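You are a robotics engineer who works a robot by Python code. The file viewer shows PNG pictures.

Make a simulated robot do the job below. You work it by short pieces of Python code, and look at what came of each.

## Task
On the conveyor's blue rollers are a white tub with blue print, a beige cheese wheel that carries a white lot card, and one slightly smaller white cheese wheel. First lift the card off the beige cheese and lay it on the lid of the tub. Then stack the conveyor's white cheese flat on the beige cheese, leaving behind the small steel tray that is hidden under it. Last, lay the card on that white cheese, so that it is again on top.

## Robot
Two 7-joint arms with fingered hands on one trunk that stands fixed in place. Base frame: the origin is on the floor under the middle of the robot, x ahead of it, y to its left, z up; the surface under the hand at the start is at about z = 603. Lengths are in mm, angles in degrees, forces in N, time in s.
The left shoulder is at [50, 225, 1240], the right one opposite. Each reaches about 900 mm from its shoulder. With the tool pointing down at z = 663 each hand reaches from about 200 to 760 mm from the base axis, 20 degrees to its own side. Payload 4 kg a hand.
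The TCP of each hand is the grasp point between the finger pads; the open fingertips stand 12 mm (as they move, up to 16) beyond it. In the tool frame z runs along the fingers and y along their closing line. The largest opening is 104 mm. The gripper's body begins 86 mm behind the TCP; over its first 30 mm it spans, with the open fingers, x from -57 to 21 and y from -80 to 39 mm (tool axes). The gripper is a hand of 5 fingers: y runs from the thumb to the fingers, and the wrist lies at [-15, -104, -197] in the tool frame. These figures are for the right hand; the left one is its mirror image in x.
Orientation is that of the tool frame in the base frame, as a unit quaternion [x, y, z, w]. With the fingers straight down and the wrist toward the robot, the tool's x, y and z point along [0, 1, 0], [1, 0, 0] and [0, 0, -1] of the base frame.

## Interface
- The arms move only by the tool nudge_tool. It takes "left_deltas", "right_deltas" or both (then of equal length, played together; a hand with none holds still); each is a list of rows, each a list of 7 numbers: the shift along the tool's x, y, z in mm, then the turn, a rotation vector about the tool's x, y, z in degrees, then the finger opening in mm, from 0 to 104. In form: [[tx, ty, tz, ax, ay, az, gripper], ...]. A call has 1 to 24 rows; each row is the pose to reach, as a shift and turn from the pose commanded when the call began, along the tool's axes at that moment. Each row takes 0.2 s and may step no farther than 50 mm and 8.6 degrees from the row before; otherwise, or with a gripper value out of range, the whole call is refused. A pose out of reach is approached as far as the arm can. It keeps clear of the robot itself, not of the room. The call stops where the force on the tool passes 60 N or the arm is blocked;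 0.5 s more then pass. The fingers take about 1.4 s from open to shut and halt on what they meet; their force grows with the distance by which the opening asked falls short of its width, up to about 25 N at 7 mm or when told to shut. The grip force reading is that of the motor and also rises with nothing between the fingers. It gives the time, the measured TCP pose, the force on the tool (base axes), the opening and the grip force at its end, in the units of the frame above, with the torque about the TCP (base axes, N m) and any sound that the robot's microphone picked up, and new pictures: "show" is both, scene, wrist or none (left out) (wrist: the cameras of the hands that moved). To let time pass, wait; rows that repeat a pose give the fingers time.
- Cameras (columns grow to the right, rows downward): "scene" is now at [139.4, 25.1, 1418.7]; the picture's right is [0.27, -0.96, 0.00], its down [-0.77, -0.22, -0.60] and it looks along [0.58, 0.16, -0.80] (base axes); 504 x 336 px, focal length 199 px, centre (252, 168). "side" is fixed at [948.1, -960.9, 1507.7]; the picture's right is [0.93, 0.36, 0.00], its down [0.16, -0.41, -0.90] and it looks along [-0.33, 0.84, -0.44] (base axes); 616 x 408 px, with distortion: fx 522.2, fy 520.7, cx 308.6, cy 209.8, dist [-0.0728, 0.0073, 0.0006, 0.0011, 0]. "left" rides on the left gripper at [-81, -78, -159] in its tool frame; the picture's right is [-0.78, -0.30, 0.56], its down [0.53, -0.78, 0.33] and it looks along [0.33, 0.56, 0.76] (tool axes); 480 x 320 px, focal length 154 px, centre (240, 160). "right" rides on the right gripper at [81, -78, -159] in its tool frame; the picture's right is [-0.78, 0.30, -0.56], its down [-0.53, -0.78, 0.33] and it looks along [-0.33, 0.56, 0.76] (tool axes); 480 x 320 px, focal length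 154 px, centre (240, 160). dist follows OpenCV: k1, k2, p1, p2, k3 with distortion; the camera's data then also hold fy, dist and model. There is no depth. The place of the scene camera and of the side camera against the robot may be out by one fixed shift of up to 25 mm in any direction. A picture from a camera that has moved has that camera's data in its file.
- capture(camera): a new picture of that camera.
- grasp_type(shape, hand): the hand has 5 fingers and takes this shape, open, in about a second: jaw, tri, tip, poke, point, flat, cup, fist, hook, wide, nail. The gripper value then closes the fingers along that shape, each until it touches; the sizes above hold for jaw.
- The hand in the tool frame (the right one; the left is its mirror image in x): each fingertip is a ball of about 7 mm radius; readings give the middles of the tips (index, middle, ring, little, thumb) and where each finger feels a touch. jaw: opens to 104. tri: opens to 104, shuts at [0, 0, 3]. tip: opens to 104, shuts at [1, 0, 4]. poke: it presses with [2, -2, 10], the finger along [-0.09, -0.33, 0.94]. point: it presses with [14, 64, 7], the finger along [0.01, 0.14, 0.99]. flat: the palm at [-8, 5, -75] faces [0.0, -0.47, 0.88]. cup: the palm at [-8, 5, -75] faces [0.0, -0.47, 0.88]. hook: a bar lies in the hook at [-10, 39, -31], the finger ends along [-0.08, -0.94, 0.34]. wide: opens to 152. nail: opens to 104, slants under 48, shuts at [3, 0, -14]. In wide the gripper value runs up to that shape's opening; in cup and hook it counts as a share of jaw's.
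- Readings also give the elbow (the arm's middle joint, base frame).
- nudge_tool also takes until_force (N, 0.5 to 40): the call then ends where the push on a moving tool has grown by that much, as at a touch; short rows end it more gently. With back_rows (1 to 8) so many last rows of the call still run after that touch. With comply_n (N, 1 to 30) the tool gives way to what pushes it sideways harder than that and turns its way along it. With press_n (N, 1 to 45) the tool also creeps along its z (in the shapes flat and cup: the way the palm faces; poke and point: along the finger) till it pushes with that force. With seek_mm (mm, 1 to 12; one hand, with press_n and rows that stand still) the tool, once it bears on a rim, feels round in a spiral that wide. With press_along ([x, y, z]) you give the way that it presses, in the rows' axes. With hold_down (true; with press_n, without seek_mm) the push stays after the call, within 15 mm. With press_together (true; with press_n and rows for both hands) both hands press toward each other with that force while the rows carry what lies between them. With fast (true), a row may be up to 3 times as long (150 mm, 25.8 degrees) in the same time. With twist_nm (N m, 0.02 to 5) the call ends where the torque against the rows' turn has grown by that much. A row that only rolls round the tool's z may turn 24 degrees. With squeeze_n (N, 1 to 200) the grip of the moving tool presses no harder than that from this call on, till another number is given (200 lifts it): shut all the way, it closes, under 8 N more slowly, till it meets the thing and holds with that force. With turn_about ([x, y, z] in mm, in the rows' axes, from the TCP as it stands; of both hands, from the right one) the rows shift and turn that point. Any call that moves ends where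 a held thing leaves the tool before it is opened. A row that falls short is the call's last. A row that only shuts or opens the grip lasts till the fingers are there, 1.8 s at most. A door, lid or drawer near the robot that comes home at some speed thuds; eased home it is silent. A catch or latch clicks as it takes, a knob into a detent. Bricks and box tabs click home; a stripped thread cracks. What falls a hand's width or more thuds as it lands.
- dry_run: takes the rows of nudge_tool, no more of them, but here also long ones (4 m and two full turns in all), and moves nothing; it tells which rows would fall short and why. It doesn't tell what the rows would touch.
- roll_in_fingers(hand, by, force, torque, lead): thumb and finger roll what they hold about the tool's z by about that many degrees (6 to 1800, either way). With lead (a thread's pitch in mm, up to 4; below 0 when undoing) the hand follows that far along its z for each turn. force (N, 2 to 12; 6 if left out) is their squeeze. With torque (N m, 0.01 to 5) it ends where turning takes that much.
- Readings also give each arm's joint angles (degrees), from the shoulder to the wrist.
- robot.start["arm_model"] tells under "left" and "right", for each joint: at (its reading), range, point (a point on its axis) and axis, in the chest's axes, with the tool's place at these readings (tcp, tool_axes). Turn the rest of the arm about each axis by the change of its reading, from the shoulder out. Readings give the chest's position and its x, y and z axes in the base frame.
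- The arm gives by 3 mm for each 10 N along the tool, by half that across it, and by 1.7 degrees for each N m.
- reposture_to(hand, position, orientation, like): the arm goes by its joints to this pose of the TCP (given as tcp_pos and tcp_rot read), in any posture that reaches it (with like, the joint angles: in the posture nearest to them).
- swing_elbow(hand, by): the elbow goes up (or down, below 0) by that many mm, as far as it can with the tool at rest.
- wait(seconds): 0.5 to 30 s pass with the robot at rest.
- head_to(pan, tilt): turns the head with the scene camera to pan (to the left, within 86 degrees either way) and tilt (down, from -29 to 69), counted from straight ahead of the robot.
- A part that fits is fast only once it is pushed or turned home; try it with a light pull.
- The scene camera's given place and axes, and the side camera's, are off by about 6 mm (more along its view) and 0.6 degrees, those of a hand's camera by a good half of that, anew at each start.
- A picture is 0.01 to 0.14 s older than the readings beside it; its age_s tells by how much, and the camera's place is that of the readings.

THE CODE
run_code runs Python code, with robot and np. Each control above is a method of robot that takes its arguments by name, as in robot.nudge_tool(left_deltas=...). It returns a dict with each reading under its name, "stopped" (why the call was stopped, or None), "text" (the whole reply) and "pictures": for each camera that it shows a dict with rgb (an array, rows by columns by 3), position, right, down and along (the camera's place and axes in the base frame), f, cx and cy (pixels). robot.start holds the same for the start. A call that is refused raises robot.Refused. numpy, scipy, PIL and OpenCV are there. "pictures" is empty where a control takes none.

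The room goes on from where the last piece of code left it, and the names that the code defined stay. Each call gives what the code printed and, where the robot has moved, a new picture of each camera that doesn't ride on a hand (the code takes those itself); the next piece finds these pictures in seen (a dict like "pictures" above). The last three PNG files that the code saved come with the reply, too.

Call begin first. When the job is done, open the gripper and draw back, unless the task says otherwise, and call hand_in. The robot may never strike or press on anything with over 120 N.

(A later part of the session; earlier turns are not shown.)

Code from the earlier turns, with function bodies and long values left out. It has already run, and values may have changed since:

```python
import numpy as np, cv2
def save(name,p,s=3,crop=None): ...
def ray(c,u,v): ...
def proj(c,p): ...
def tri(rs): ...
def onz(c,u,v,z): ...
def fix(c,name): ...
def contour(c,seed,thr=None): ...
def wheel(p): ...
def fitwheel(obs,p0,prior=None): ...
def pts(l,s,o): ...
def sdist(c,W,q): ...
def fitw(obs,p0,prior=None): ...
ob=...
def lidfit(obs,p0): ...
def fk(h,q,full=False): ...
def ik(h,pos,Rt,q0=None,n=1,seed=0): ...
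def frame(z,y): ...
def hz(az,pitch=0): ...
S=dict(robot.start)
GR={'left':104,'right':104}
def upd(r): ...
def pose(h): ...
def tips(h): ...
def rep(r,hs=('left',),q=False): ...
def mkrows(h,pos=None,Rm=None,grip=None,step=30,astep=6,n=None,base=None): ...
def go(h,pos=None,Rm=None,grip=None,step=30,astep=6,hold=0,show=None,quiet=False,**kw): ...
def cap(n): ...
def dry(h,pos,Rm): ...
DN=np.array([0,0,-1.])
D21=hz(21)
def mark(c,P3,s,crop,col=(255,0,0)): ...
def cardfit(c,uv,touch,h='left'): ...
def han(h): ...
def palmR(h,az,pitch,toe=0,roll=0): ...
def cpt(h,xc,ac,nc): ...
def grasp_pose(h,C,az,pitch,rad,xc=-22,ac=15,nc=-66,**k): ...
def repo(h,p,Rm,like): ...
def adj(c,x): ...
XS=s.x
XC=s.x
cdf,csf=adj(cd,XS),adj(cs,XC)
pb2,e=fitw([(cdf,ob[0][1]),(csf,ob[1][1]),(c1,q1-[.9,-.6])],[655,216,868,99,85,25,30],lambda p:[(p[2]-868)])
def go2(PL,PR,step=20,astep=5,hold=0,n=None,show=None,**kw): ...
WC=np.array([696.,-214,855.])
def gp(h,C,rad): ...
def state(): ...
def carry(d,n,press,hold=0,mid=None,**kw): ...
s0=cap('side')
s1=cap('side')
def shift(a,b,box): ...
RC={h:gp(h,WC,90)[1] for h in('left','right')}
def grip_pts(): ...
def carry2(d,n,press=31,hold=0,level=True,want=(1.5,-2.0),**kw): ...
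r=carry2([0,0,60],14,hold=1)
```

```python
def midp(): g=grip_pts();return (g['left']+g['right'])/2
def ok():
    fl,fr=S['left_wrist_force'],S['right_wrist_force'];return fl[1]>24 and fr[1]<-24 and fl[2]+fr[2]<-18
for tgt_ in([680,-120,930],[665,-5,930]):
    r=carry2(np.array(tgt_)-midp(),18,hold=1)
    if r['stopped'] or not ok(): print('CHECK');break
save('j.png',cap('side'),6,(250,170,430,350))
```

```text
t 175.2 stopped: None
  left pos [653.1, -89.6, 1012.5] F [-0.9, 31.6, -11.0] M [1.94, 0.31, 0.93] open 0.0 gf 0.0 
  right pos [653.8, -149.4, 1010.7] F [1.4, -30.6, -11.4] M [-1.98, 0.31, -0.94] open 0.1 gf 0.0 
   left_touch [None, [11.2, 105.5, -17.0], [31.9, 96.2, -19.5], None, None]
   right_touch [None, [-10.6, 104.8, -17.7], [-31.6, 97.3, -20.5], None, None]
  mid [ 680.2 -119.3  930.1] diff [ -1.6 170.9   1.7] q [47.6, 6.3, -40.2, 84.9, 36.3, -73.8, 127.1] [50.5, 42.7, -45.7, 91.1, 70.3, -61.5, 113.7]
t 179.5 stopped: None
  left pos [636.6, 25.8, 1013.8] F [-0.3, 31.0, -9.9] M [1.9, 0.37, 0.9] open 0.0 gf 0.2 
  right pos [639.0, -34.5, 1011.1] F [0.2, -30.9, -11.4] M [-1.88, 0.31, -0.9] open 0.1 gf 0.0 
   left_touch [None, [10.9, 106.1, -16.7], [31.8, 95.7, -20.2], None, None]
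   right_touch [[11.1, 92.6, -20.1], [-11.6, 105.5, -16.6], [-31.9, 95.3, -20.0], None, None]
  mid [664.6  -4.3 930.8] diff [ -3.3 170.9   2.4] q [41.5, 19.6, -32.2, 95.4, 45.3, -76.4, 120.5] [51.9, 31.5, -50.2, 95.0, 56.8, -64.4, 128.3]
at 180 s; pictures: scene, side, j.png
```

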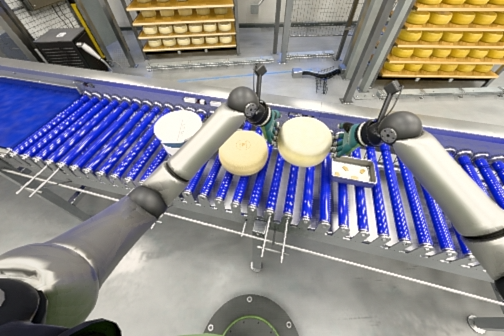

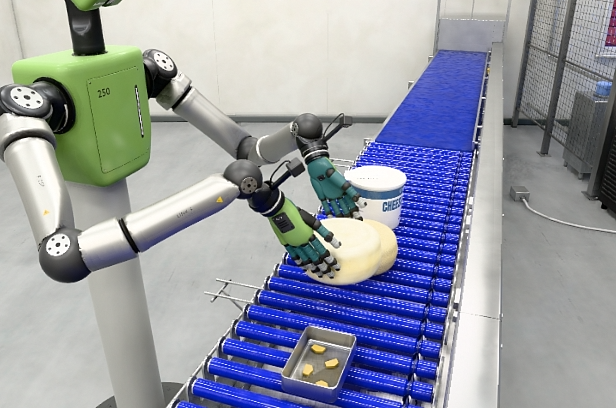

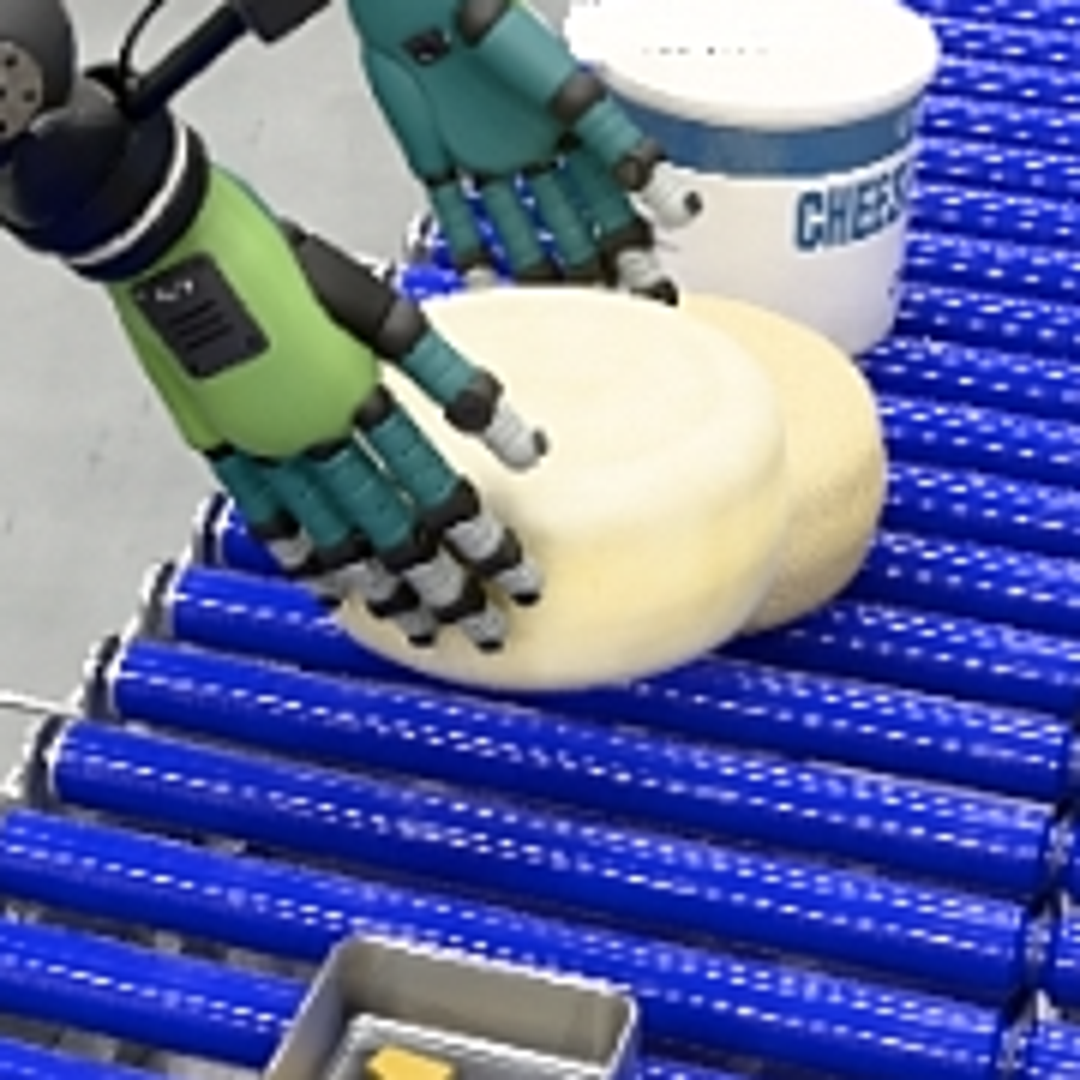

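```python
for tgt_ in([658,110,930],[655,216,928]):
    r=carry2(np.array(tgt_)-midp(),18,hold=1,want=(5,-4.5))
    if r['stopped'] or not ok(): print('CHECK');break
sd2=cap('side');sc2=cap('scene');a=cap('left');b=cap('right')
save('k.png',sd2,8,(290,150,420,290));save('l.png',sc2,8,(180,80,310,200));save('m.png',np.hstack([a['rgb'][80:290,160:380],b['rgb'][80:290,100:320]]),4)
```

```text
t 183.8 stopped: None
  left pos [632.5, 141.5, 1009.7] F [0.0, 31.1, -11.2] M [1.91, 0.35, 0.93] open 0.0 gf 0.1 
  right pos [630.9, 80.2, 1011.7] F [-0.3, -31.5, -11.4] M [-1.87, 0.3, -0.97] open 95.9 gf 0.1 
   left_touch [None, [11.5, 105.0, -17.0], [31.8, 96.8, -20.9], None, None]
   right_touch [[10.5, 93.4, -20.4], [-10.6, 105.3, -17.1], [-32.3, 95.7, -20.2], None, None]
  mid [658.6 110.6 929.1] diff [  1.  172.1  -2.6] q [36.8, 30.9, -23.1, 96.6, 56.7, -76.0, 110.2] [53.9, 16.8, -54.3, 90.9, 45.1, -67.6, 137.8]
t 188.1 stopped: None
  left pos [629.4, 244.1, 1009.6] F [-1.0, 32.0, -12.5] M [2.03, 0.35, 0.97] open 0.0 gf 0.0 
  right pos [627.5, 184.6, 1008.2] F [0.0, -33.5, -10.9] M [-2.0, 0.29, -0.99] open 95.9 gf 0.0 
   left_touch [None, [11.2, 104.9, -17.2], [32.0, 96.7, -21.4], None, None]
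   right_touch [[10.7, 94.5, -20.4], [-11.3, 104.5, -16.9], [-32.0, 96.9, -21.5], None, None]
  mid [655.2 214.1 927.7] diff [  1.5 171.4   1. ] q [33.5, 39.5, -15.3, 92.2, 66.7, -76.3, 98.8] [56.1, 1.8, -57.3, 79.7, 36.8, -67.7, 142.2]
at 188 s; pictures: scene, side, k.png, l.png, m.png
```

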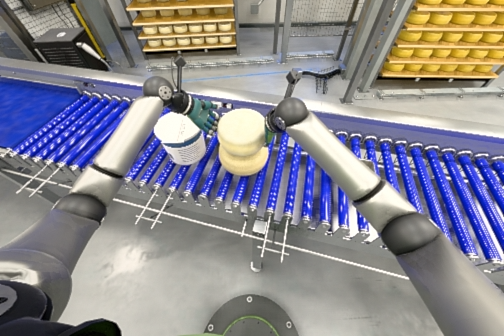

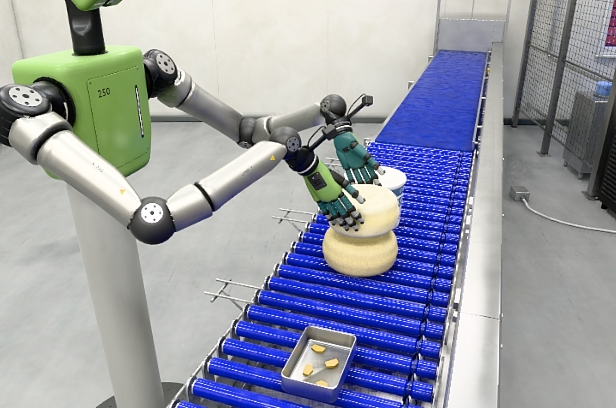

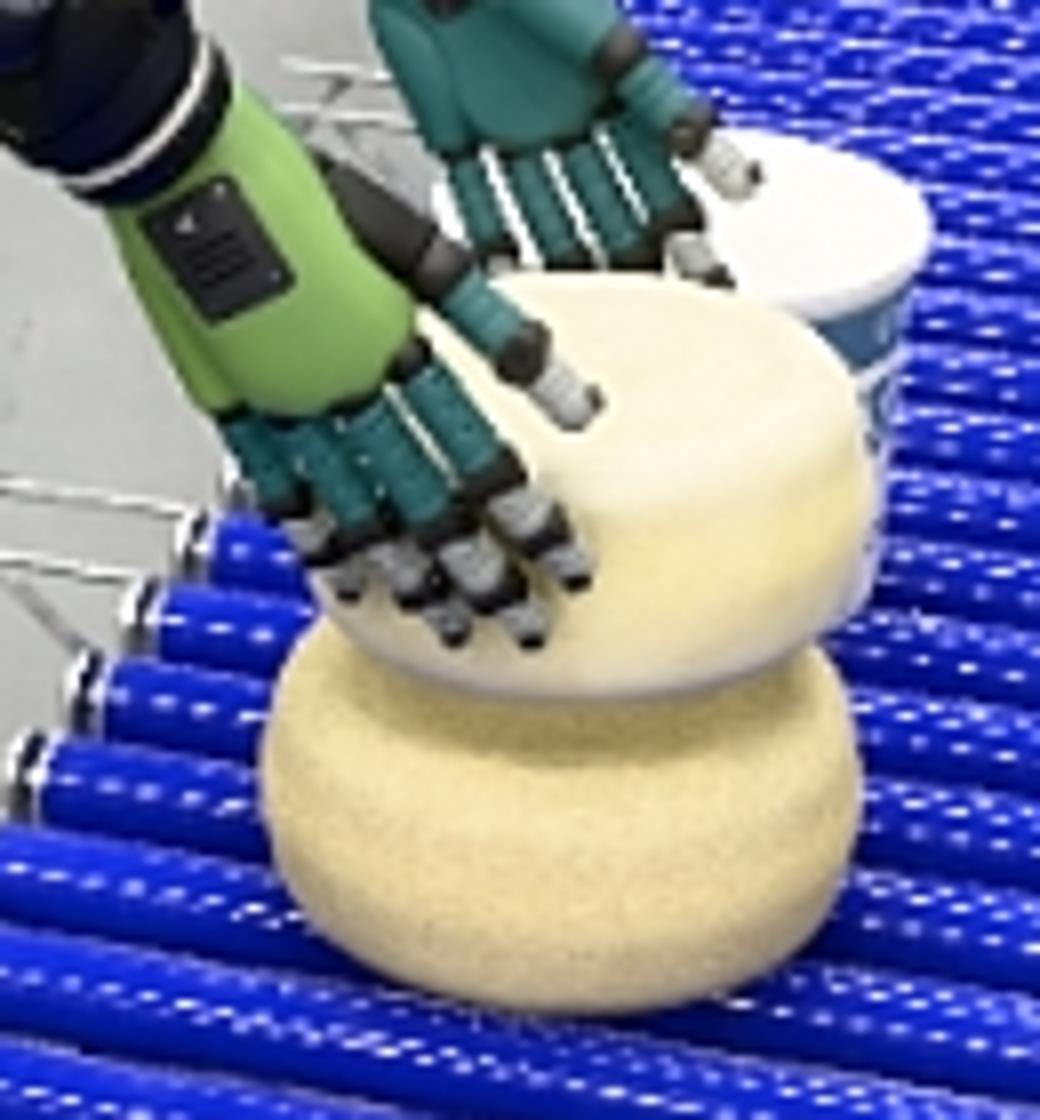

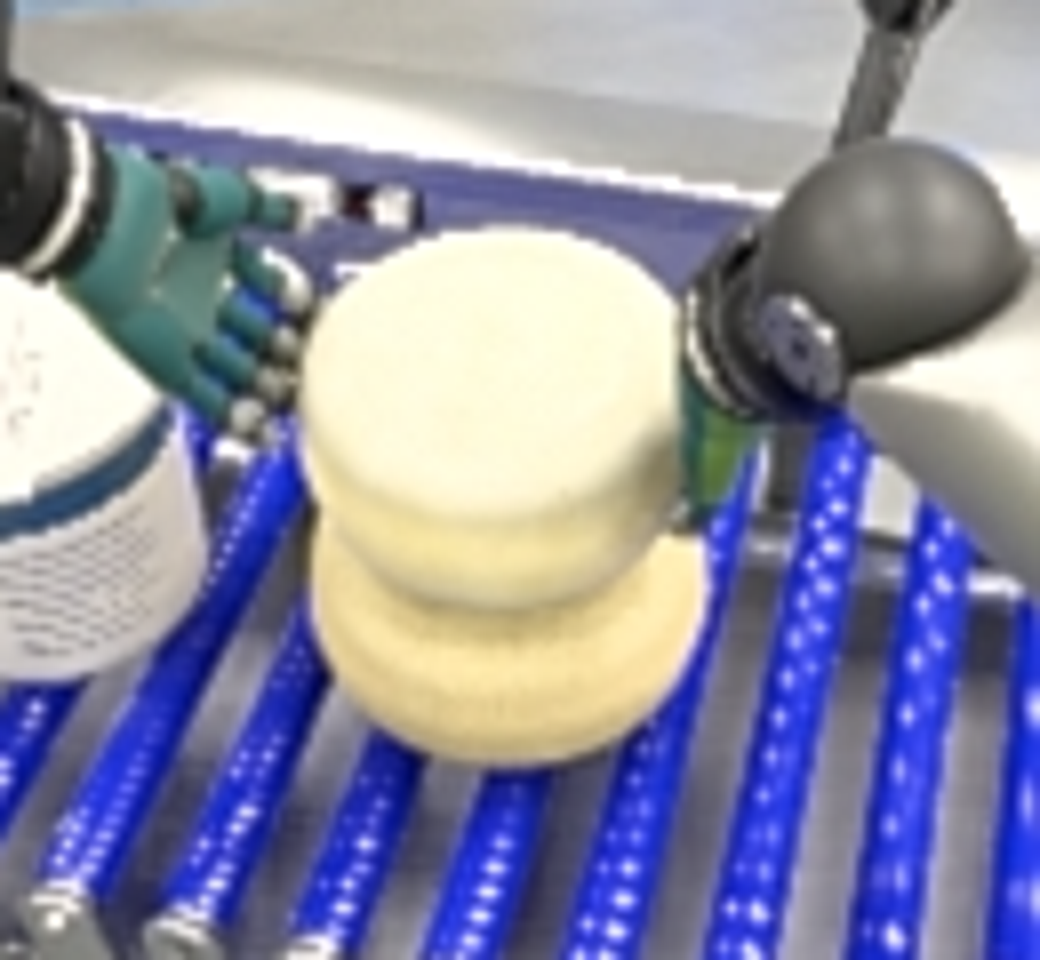

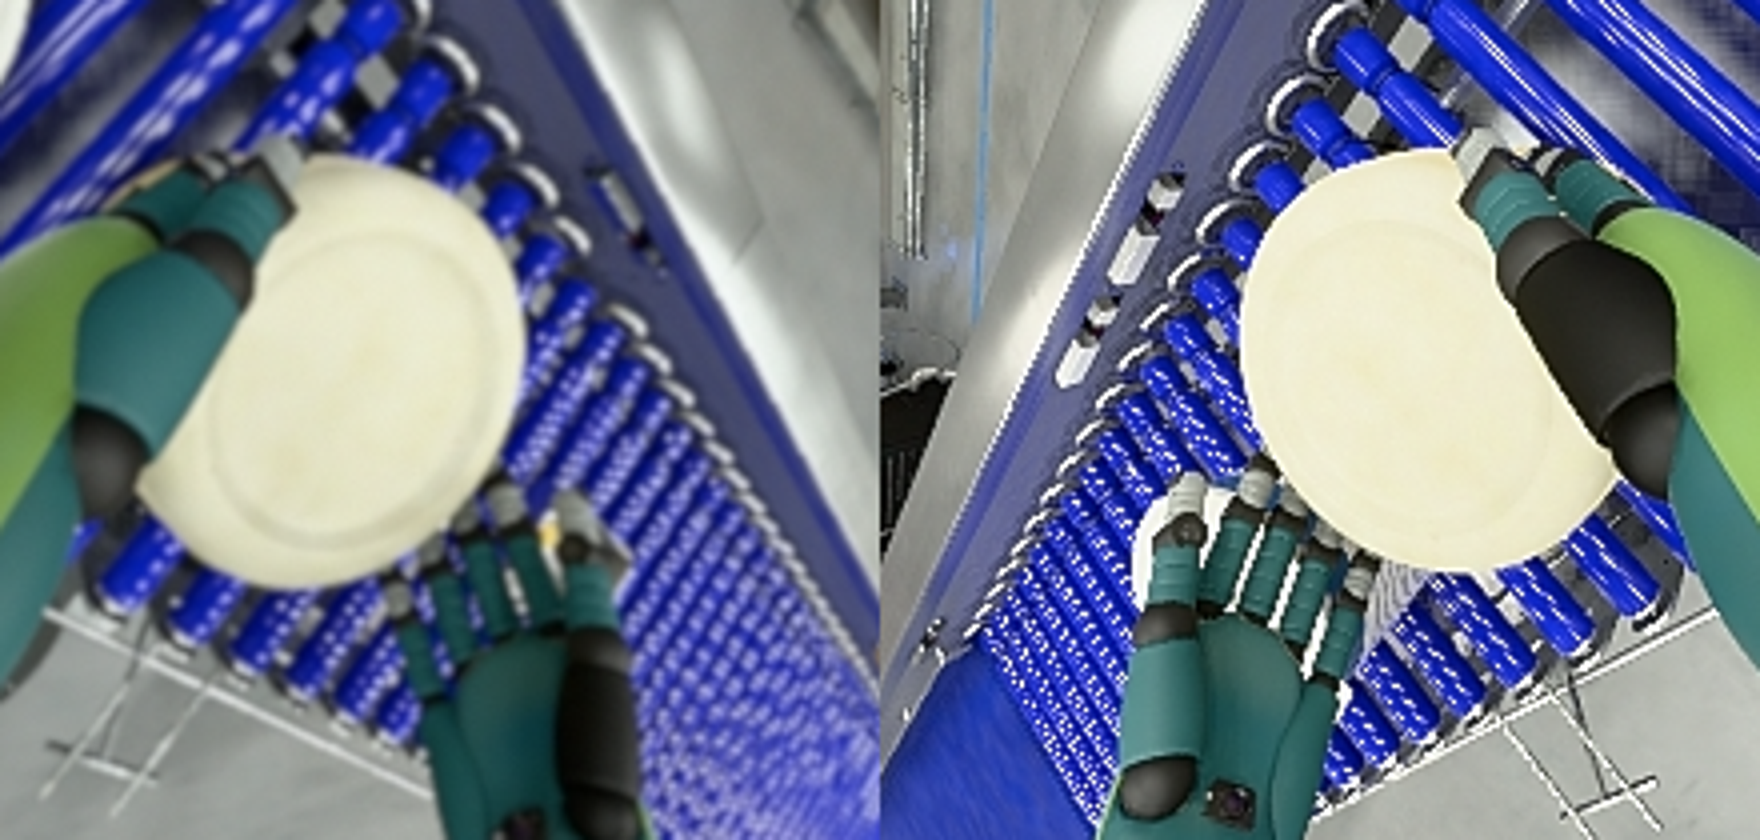

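```python
qs=pts([(500,275),(590,271),(700,283),(800,325),(858,395),(878,500),(860,580),(810,645),(720,690),(600,705),(480,692),(380,660),(325,610)],8,(290,150))
qc=pts([(299,400),(315,330),(380,265),(470,230),(540,227),(620,255),(675,310),(660,545),(600,590),(520,610),(430,600),(360,560),(315,490)],8,(180,80))
pw3,e=fitw([(adj(sd2,XS),qs),(adj(sc2,XC),qc)],[655,215,978,92,85,20,30],lambda p:[(p[3]-92),(p[4]-85)*.2]);print(pw3,e)
pb3,e=fitw([(cdf,ob[0][1]),(csf,ob[1][1])],pb2,lambda p:[(p[2]-868)]);print(pb3,e)
```

```text
[656.2 215.3 976.1  92.1  84.6  21.7  33.8] 0.3268742664922256
[654.2 216.9 868.1  98.8  86.   26.1  39.4] 0.24203146355753352
at 188 s; pictures: none, as the robot has not moved
```

```python
r=carry2([-1.5,2,-17],8,hold=1,want=(1.5,-1))
for i in range(8):
    fz=S['left_wrist_force'][2]+S['right_wrist_force'][2]
    if fz>-4: break
    r=carry2([0,0,-3],3,hold=2,level=False,press=30 if fz<-15 else 22)
save('n.png',cap('side'),8,(290,150,420,290))
```

```text
t 190.4 stopped: None
  left pos [627.0, 247.3, 992.4] F [0.0, 33.9, -11.2] M [2.16, 0.41, 1.0] open 0.0 gf 0.1 
  right pos [625.5, 187.6, 993.2] F [-0.6, -33.6, -9.7] M [-2.14, 0.26, -1.06] open 0.0 gf 0.2 
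   left_touch [[-11.0, 93.1, -18.6], [11.4, 105.3, -17.4], [31.6, 96.9, -20.8], None, None]
   right_touch [[11.9, 94.2, -19.6], [-11.3, 105.0, -16.8], [-32.3, 95.3, -21.5], None, None]
  mid [652.8 217.2 911.7] diff [  0.6 172.2  -1.5] q [31.6, 39.3, -15.1, 91.8, 66.3, -74.7, 97.6] [54.7, 1.4, -57.7, 78.6, 35.5, -66.3, 141.9]
t 191.6 stopped: None
  left pos [627.2, 247.9, 988.6] F [-1.0, 32.4, -11.9] M [2.08, 0.36, 0.94] open 0.0 gf 0.1 
  right pos [626.5, 188.1, 989.1] F [-0.1, -34.0, -9.7] M [-2.13, 0.28, -0.98] open 0.0 gf 0.0 
   left_touch [None, [10.4, 104.6, -16.2], [32.0, 96.0, -20.2], None, None]
   right_touch [[11.3, 94.0, -19.9], [-12.0, 105.1, -17.1], [-31.6, 96.6, -21.4], None, None]
  mid [653.7 217.6 907.8] diff [ -0.  172.   -1.2] q [31.4, 39.2, -15.1, 91.4, 66.4, -74.3, 97.0] [54.5, 1.4, -57.8, 78.5, 35.4, -65.9, 141.6]
t 192.9 stopped: None
  left pos [626.6, 247.2, 986.3] F [0.8, 33.6, -11.7] M [2.11, 0.36, 0.95] open 0.0 gf 0.1 
  right pos [626.9, 186.6, 987.7] F [0.8, -33.6, -9.6] M [-2.16, 0.31, -0.96] open 0.0 gf 0.0 
   left_touch [None, [10.3, 104.4, -17.3], [31.6, 96.3, -21.2], None, None]
   right_touch [[10.8, 94.5, -20.4], [-11.7, 104.7, -16.9], [-32.4, 95.8, -19.9], None, None]
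  mid [653.5 216.5 905.9] diff [ -1.2 172.8  -2.2] q [31.2, 39.2, -15.1, 91.3, 66.4, -74.1, 96.8] [54.3, 1.5, -57.8, 78.4, 35.3, -65.8, 141.5]
t 194.1 stopped: None
  left pos [626.7, 245.3, 986.3] F [-2.2, 34.0, -7.2] M [2.32, 0.4, 1.02] open 0.0 gf 0.2 
  right pos [626.3, 185.9, 987.4] F [-0.5, -31.9, -7.0] M [-2.23, 0.26, -0.97] open 96.0 gf 0.1 
   left_touch [None, [11.2, 103.4, -15.8], [32.2, 96.7, -19.7], None, None]
   right_touch [[10.4, 93.4, -20.6], [-11.2, 103.5, -17.5], [-32.3, 96.1, -19.3], None, None]
  mid [653.4 215.5 906. ] diff [ -0.4 172.3  -1.6] q [31.2, 39.1, -15.3, 91.3, 65.9, -74.0, 96.9] [54.1, 1.5, -57.9, 78.5, 35.1, -65.7, 141.5]
t 195.6 stopped: None
  left pos [629.9, 250.4, 984.7] F [-3.6, 28.6, 0.0] M [2.31, 0.34, 0.96] open 0.0 gf 0.1 
  right pos [623.2, 184.7, 986.5] F [1.5, -28.0, -5.1] M [-2.05, 0.03, -0.82] open 0.0 gf 0.1 
   left_touch [None, [11.4, 102.6, -13.2], [31.8, 94.2, -18.2], None, None]
   right_touch [[10.1, 94.2, -18.8], [-11.1, 104.3, -16.2], [-31.1, 94.8, -18.8], None, None]
  mid [654.5 217.7 904.7] diff [  5.4 177.4  -2.1] q [31.1, 39.1, -15.1, 90.5, 66.4, -73.5, 95.8] [53.5, 2.2, -57.7, 79.6, 35.1, -65.2, 141.2]
t 197.1 stopped: None
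  left pos [630.5, 248.5, 983.0] F [-1.5, 25.1, 4.1] M [2.22, 0.13, 0.83] open 0.0 gf 0.2 
  right pos [622.0, 184.4, 986.4] F [-1.0, -27.1, -1.5] M [-2.12, 0.13, -0.93] open 0.0 gf 0.0 
   left_touch [None, [11.0, 104.0, -15.1], [30.9, 96.5, -20.5], None, None]
   right_touch [[10.6, 92.0, -19.2], [-11.0, 104.6, -16.8], [-32.4, 95.5, -19.8], None, None]
  mid [654.9 216.4 903.8] diff [  8.5 174.9  -3.5] q [30.9, 38.9, -14.9, 90.3, 66.7, -72.8, 94.9] [53.3, 2.2, -57.7, 79.7, 34.9, -65.1, 141.3]
at 197 s; pictures: scene, side, n.png
```

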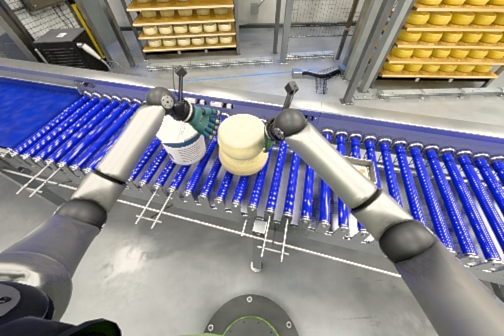

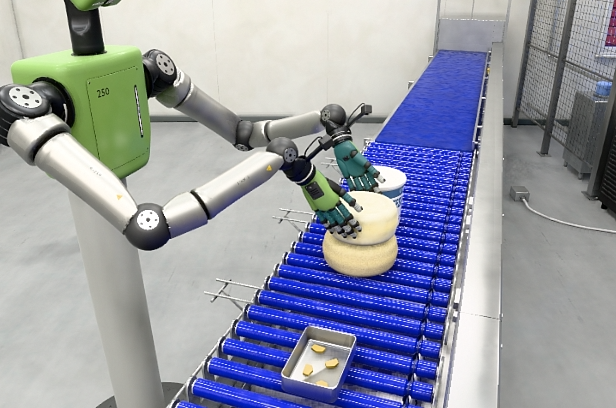

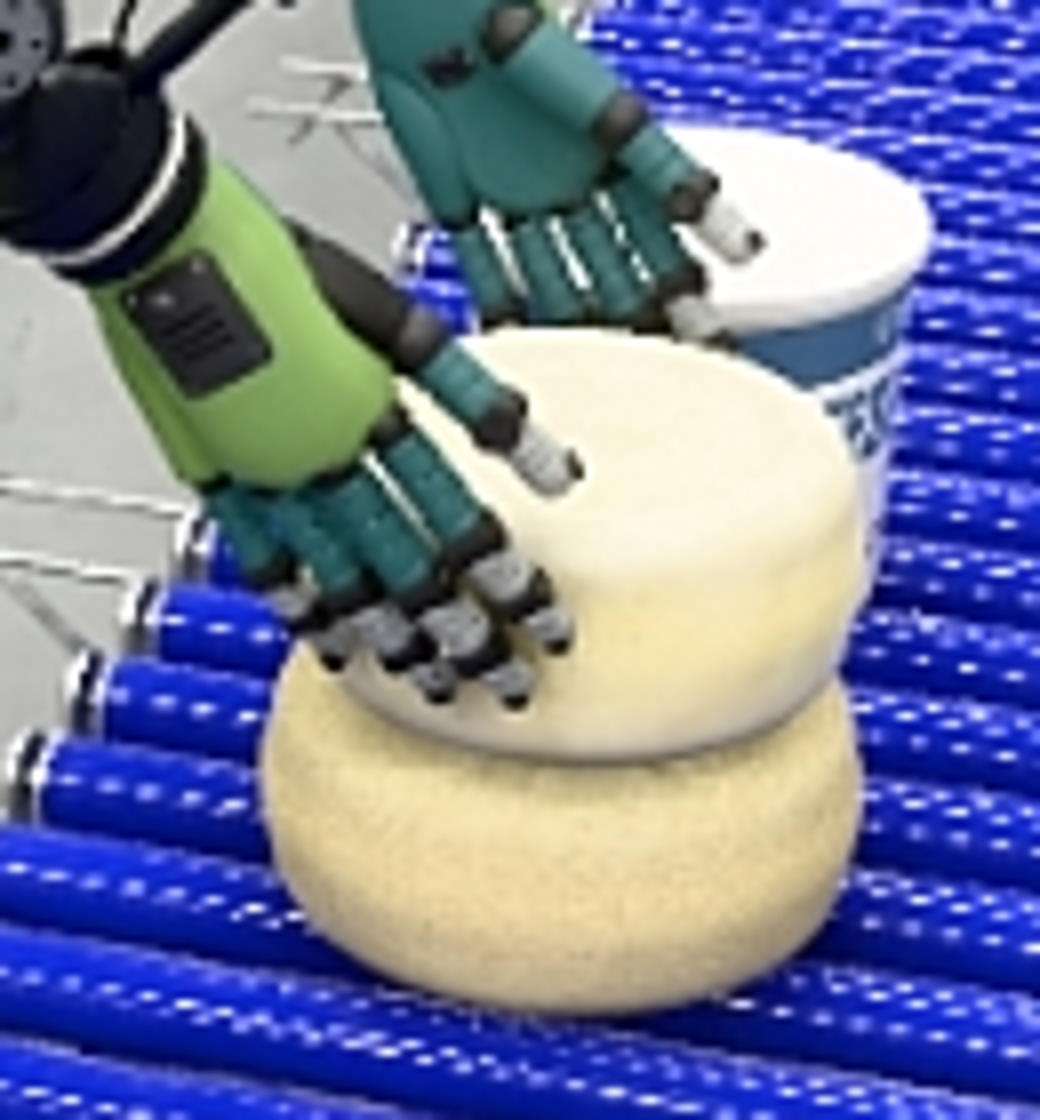

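```python
def apart(dl,dr,n,**kw):
    rows={}
    for h,d in(('left',dl),('right',dr)):
        v=RC[h].T@np.array(d,float);rows[h+'_deltas']=[[*map(float,v*k/n),0,0,0,float(GR[h])] for k in range(1,n+1)]
    r=upd(robot.nudge_tool(**rows,**kw));rep(r,('left','right'));return r
r=apart([0,18,0],[0,-18,0],9)
r=apart([0,12,0],[0,-12,0],6);print(tips('left'));print(tips('right'))
```

```text
t 199.4 stopped: None
  left pos [629.9, 256.1, 984.4] F [1.4, 11.4, 5.1] M [1.07, -0.2, 0.29] open 0.0 gf 0.1 
  right pos [618.5, 176.9, 989.0] F [1.4, -12.5, -3.1] M [-0.86, 0.04, -0.43] open 0.0 gf 0.1 
   left_touch [None, [12.0, 100.2, -13.3], [31.7, 92.9, -17.2], None, None]
   right_touch [None, [-11.7, 103.7, -13.3], [-31.3, 94.1, -16.0], None, None]
t 201.1 stopped: None
  left pos [628.2, 263.0, 983.3] F [-0.4, 0.0, -0.1] M [0.06, -0.02, 0.0] open 0.0 gf 0.0 
  right pos [616.3, 170.5, 989.9] F [0.1, -5.6, -1.6] M [-0.3, 0.07, -0.21] open 0.0 gf 0.2 
   left_touch [None, [13.7, 101.5, -12.1], None, None, None]
   right_touch [None, [-12.0, 100.2, -10.4], None, None, None]
[[684.2 318.8 921.4]
 [670.  313.2 899.6]
 [648.1 317.3 894. ]
 [615.5 320.4 903.2]
 [681.  327.8 973.7]]
[[672.5 115.  928.4]
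 [658.  122.9 908.5]
 [636.5 115.7 902.3]
 [604.5 111.8 909.6]
 [670.3 107.6 982.1]]
at 201 s; pictures: scene, side
```

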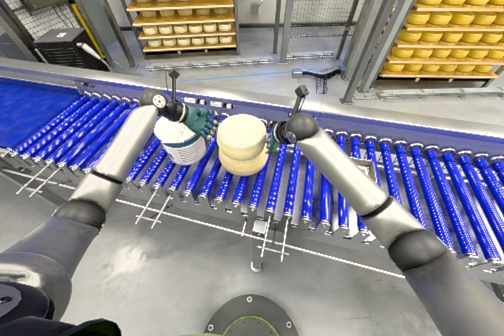

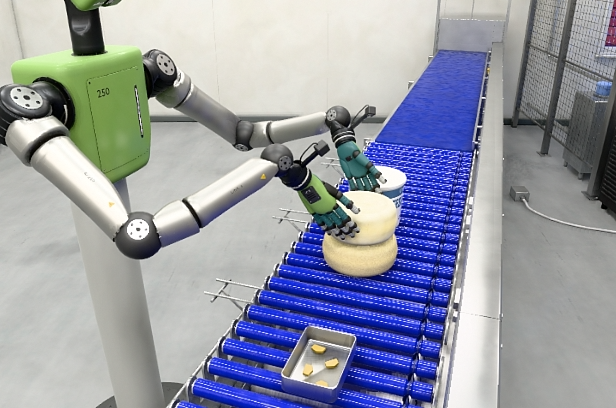

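```python
r=apart([0,11,0],[0,-25,0],6);print(tips('left'));print(tips('right'))
if not r.get('left_touch') and not r.get('right_touch'):
    r=apart([0,2,130],[0,-10,130],12)
    save('o.png',cap('side'),8,(290,150,420,290))
```

```text
t 202.8 stopped: None
  left pos [627.8, 274.7, 982.6] F [-0.7, -0.5, 0.1] M [0.0, 0.0, 0.01] open 0.0 gf 0.1 
  right pos [614.3, 147.1, 992.2] F [0.4, 0.8, -0.5] M [0.02, 0.0, 0.03] open 0.0 gf 0.1 
[[683.7 330.2 920.4]
 [671.2 327.8 898.4]
 [647.5 328.6 893. ]
 [615.  331.7 902.2]
 [680.5 339.5 972.6]]
[[671.1  92.7 930.2]
 [657.7  95.1 908.5]
 [635.   93.5 904. ]
 [603.1  89.3 911.2]
 [668.8  84.6 983.8]]
t 205.6 stopped: None
  left pos [629.2, 276.5, 1112.3] F [0.2, -1.0, 0.4] M [0.02, 0.04, 0.0] open 0.0 gf 0.0 
  right pos [615.6, 138.0, 1122.9] F [0.1, 0.1, -0.8] M [0.05, 0.03, 0.03] open 0.0 gf 0.0
at 206 s; pictures: scene, side, o.png
```

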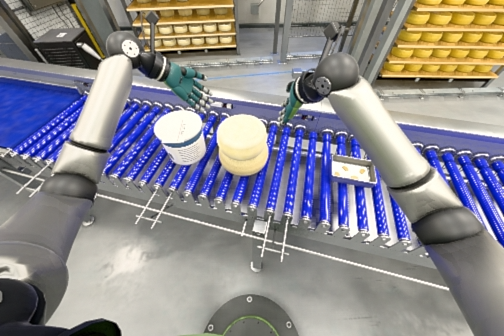

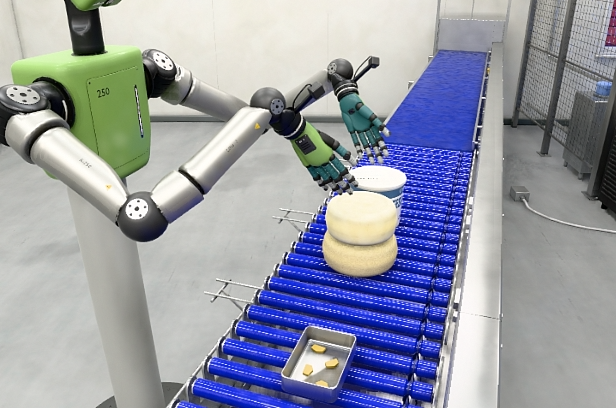

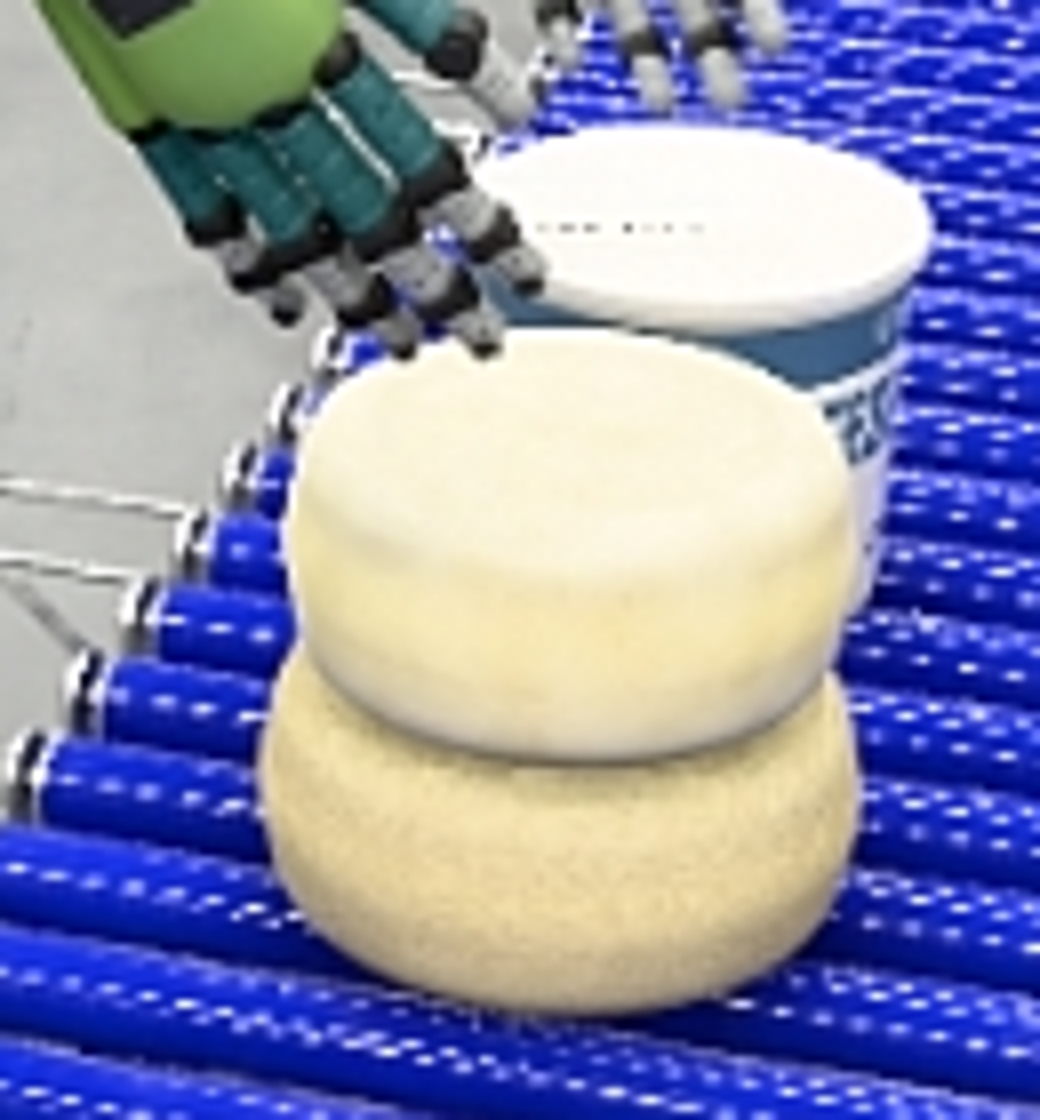

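```python
r=go('right',[560,-100,1180],pose('right')[1])
r=go('right',[450,-360,1130],frame(DN,hz(0)))
TUB=np.array([631.,465.5,930.])
Rd21=frame(DN,D21)
r=go('left',[560,400,1130],pose('left')[1])
r=go('left',TUB-D21*150+[0,0,90],Rd21,hold=2,show='wrist');print(S['left_joint angles'],S['left_fingertips'])
cb=r['pictures']['left'];save('p.png',cb,7,(170,90,320,220));save('q.png',cap('scene'),10,(140,95,290,190))
```

```text
t 207.8 stopped: None
  right pos [559.8, -100.2, 1179.2] F [1.0, 0.0, 0.3] M [0.0, -0.02, 0.02] open 0.0 gf 0.0 
t 211.4 stopped: None
  right pos [448.5, -359.3, 1131.8] F [0.5, 0.3, 0.8] M [0.04, -0.05, 0.01] open 0.0 gf 0.1 
t 212.8 stopped: None
  left pos [557.3, 397.5, 1131.0] F [0.2, 0.6, 0.5] M [-0.02, 0.03, 0.0] open 0.0 gf 0.1 
t 216.3 stopped: None
  left pos [492.8, 413.4, 1020.3] F [-0.8, 0.1, -0.2] M [0.02, 0.03, -0.01] open 0.0 gf 0.0 
[22.4, 70.9, -16.2, 119.6, 47.8, -82.8, 53.2] [[-12.1, 96.4, -25.1], [10.7, 106.2, -19.7], [33.2, 98.2, -23.9], [54.7, 74.8, -35.8], [-39.3, 56.9, -47.9]]
at 216 s; pictures: scene, side, p.png, q.png
```

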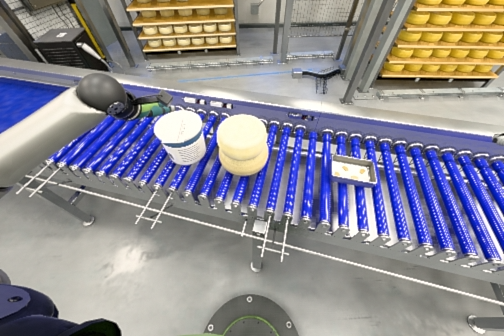

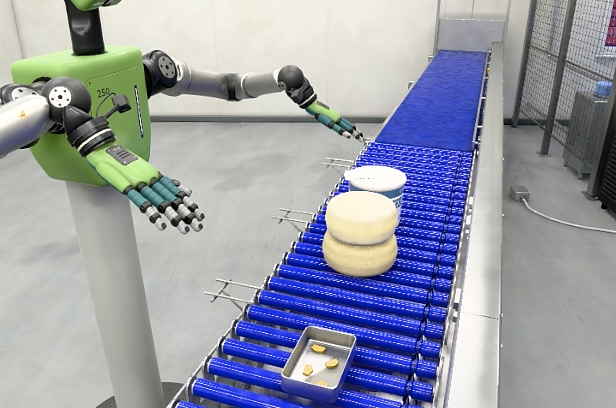

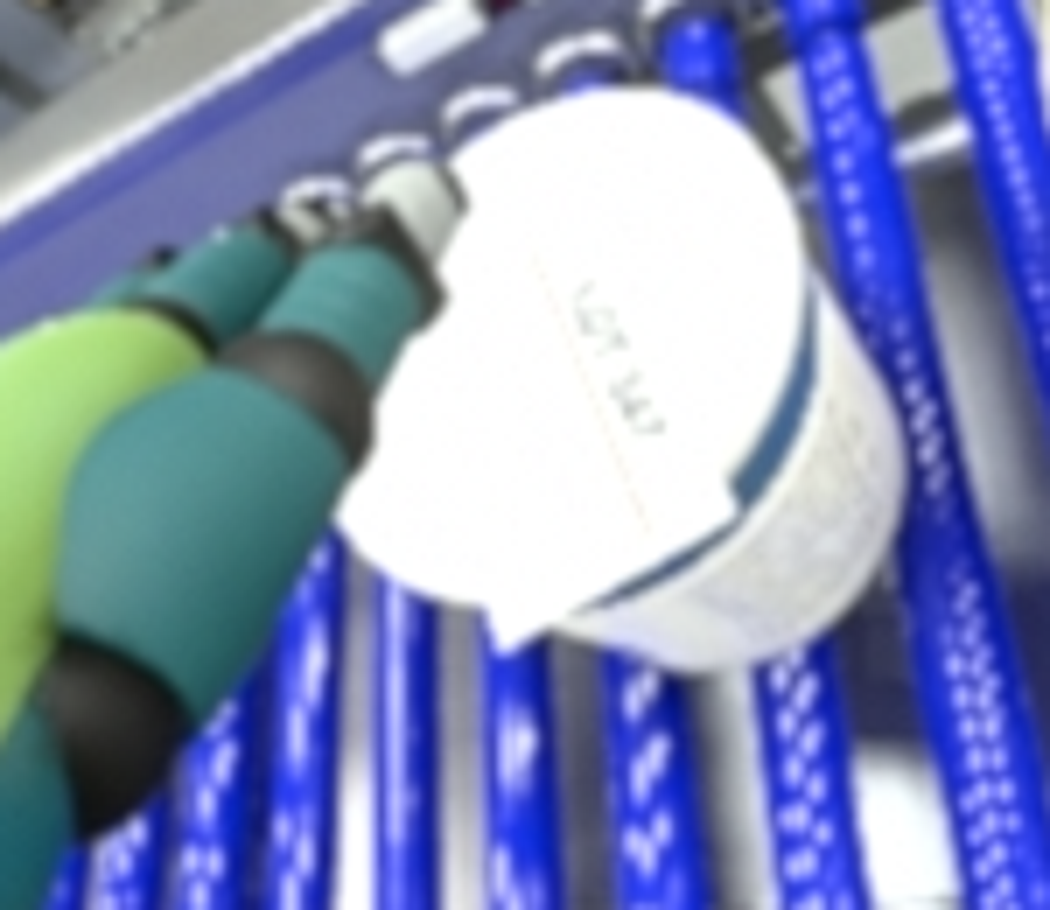

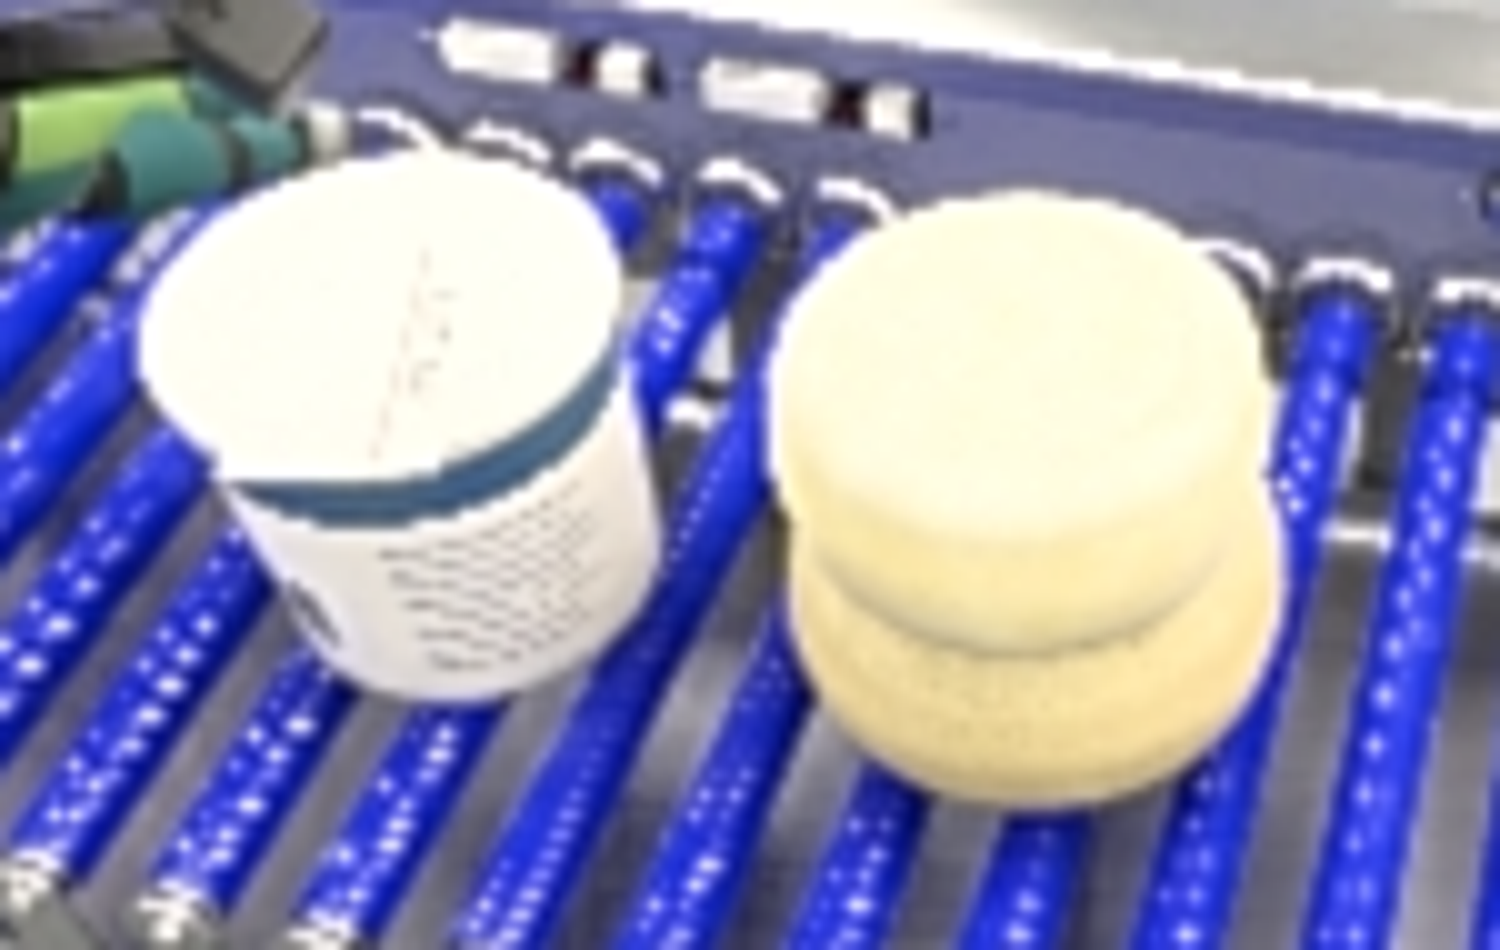

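```python
NL=onz(cb,170+503/7,90+656/7,931);NR=onz(cb,170+741/7,90+514/7,931);print(NL,NR,np.linalg.norm(NL-NR))
e_=NL-NR;azc=np.degrees(np.arctan2(e_[1],e_[0]))-90;Dc=hz(azc);Ec=(NL+NR)/2;print(azc,Ec,np.linalg.norm((Ec-TUB)[:2]))
mt=np.array(S['left_fingertips'][1]);tp=Ec+Dc*75-Rd21@mt
r=go('left',tp+[0,0,24],Rd21,step=15,hold=1)
r=go('left',tp+[0,0,0],Rd21,step=1.2,until_force=2);print(tips('left'))
p,_=pose('left')
r=go('left',p,Rd21,hold=4,press_n=2,press_along=[0,0,1]);print(tips('left'))
sa=cap('side')
p,_=pose('left')
r=go('left',p-Dc*22,Rd21,step=1.5,press_n=2,press_along=[0,0,1],show='wrist');print(tips('left'))
cb=r['pictures']['left'];sdd=cap('side')
save('r.png',cb,7,(170,90,320,230));save('s.png',np.hstack([sa['rgb'][135:215,315:415],sdd['rgb'][135:215,315:415]]),9)
```

```text
[525.7 470.4 931. ] [552.  397.7 931. ] 77.26733011273792
19.87186409111422 [538.8 434.1 931. ] 97.37609010239592
t 218.1 stopped: None
  left pos [513.8, 410.5, 934.9] F [0.2, -0.8, -0.4] M [0.0, 0.0, 0.01] open 0.0 gf 0.1 
t 222.6 stopped: stopped in row 20 (left hand): the force on the tool changed by as much as was asked; the commanded pose now lies on the row's line, as far along as the tool got
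  left pos [513.8, 411.4, 915.2] F [0.5, -0.1, 1.7] M [0.08, -0.14, 0.02] open 0.0 gf 0.0 
   left_touch [None, [11.6, 106.9, -15.3], None, None, None]
[[607.9 434.7 941.1]
 [609.4 460.1 936.8]
 [593.3 477.7 939.7]
 [563.7 489.3 951.3]
 [580.6 395.2 963.7]]
t 223.8 stopped: None
  left pos [514.7, 412.0, 917.1] F [-0.3, -0.1, 2.8] M [0.16, -0.26, 0.04] open 0.0 gf 0.0 
   left_touch [None, [11.2, 106.3, -14.3], None, None, None]
[[609.  435.4 942. ]
 [610.3 460.4 935.5]
 [594.5 478.3 940.7]
 [564.9 490.1 952.5]
 [581.9 395.9 965. ]]
t 227.3 stopped: None
  left pos [494.3, 404.5, 918.7] F [-0.2, 0.1, 2.4] M [0.13, -0.17, -0.02] open 0.0 gf 0.1 
   left_touch [None, [11.8, 104.9, -13.2], None, None, None]
[[588.7 428.  943.2]
 [588.  452.2 936.5]
 [574.2 470.9 941.8]
 [544.6 482.6 953.8]
 [561.7 388.6 966.4]]
at 227 s; pictures: scene, side, r.png, s.png
```

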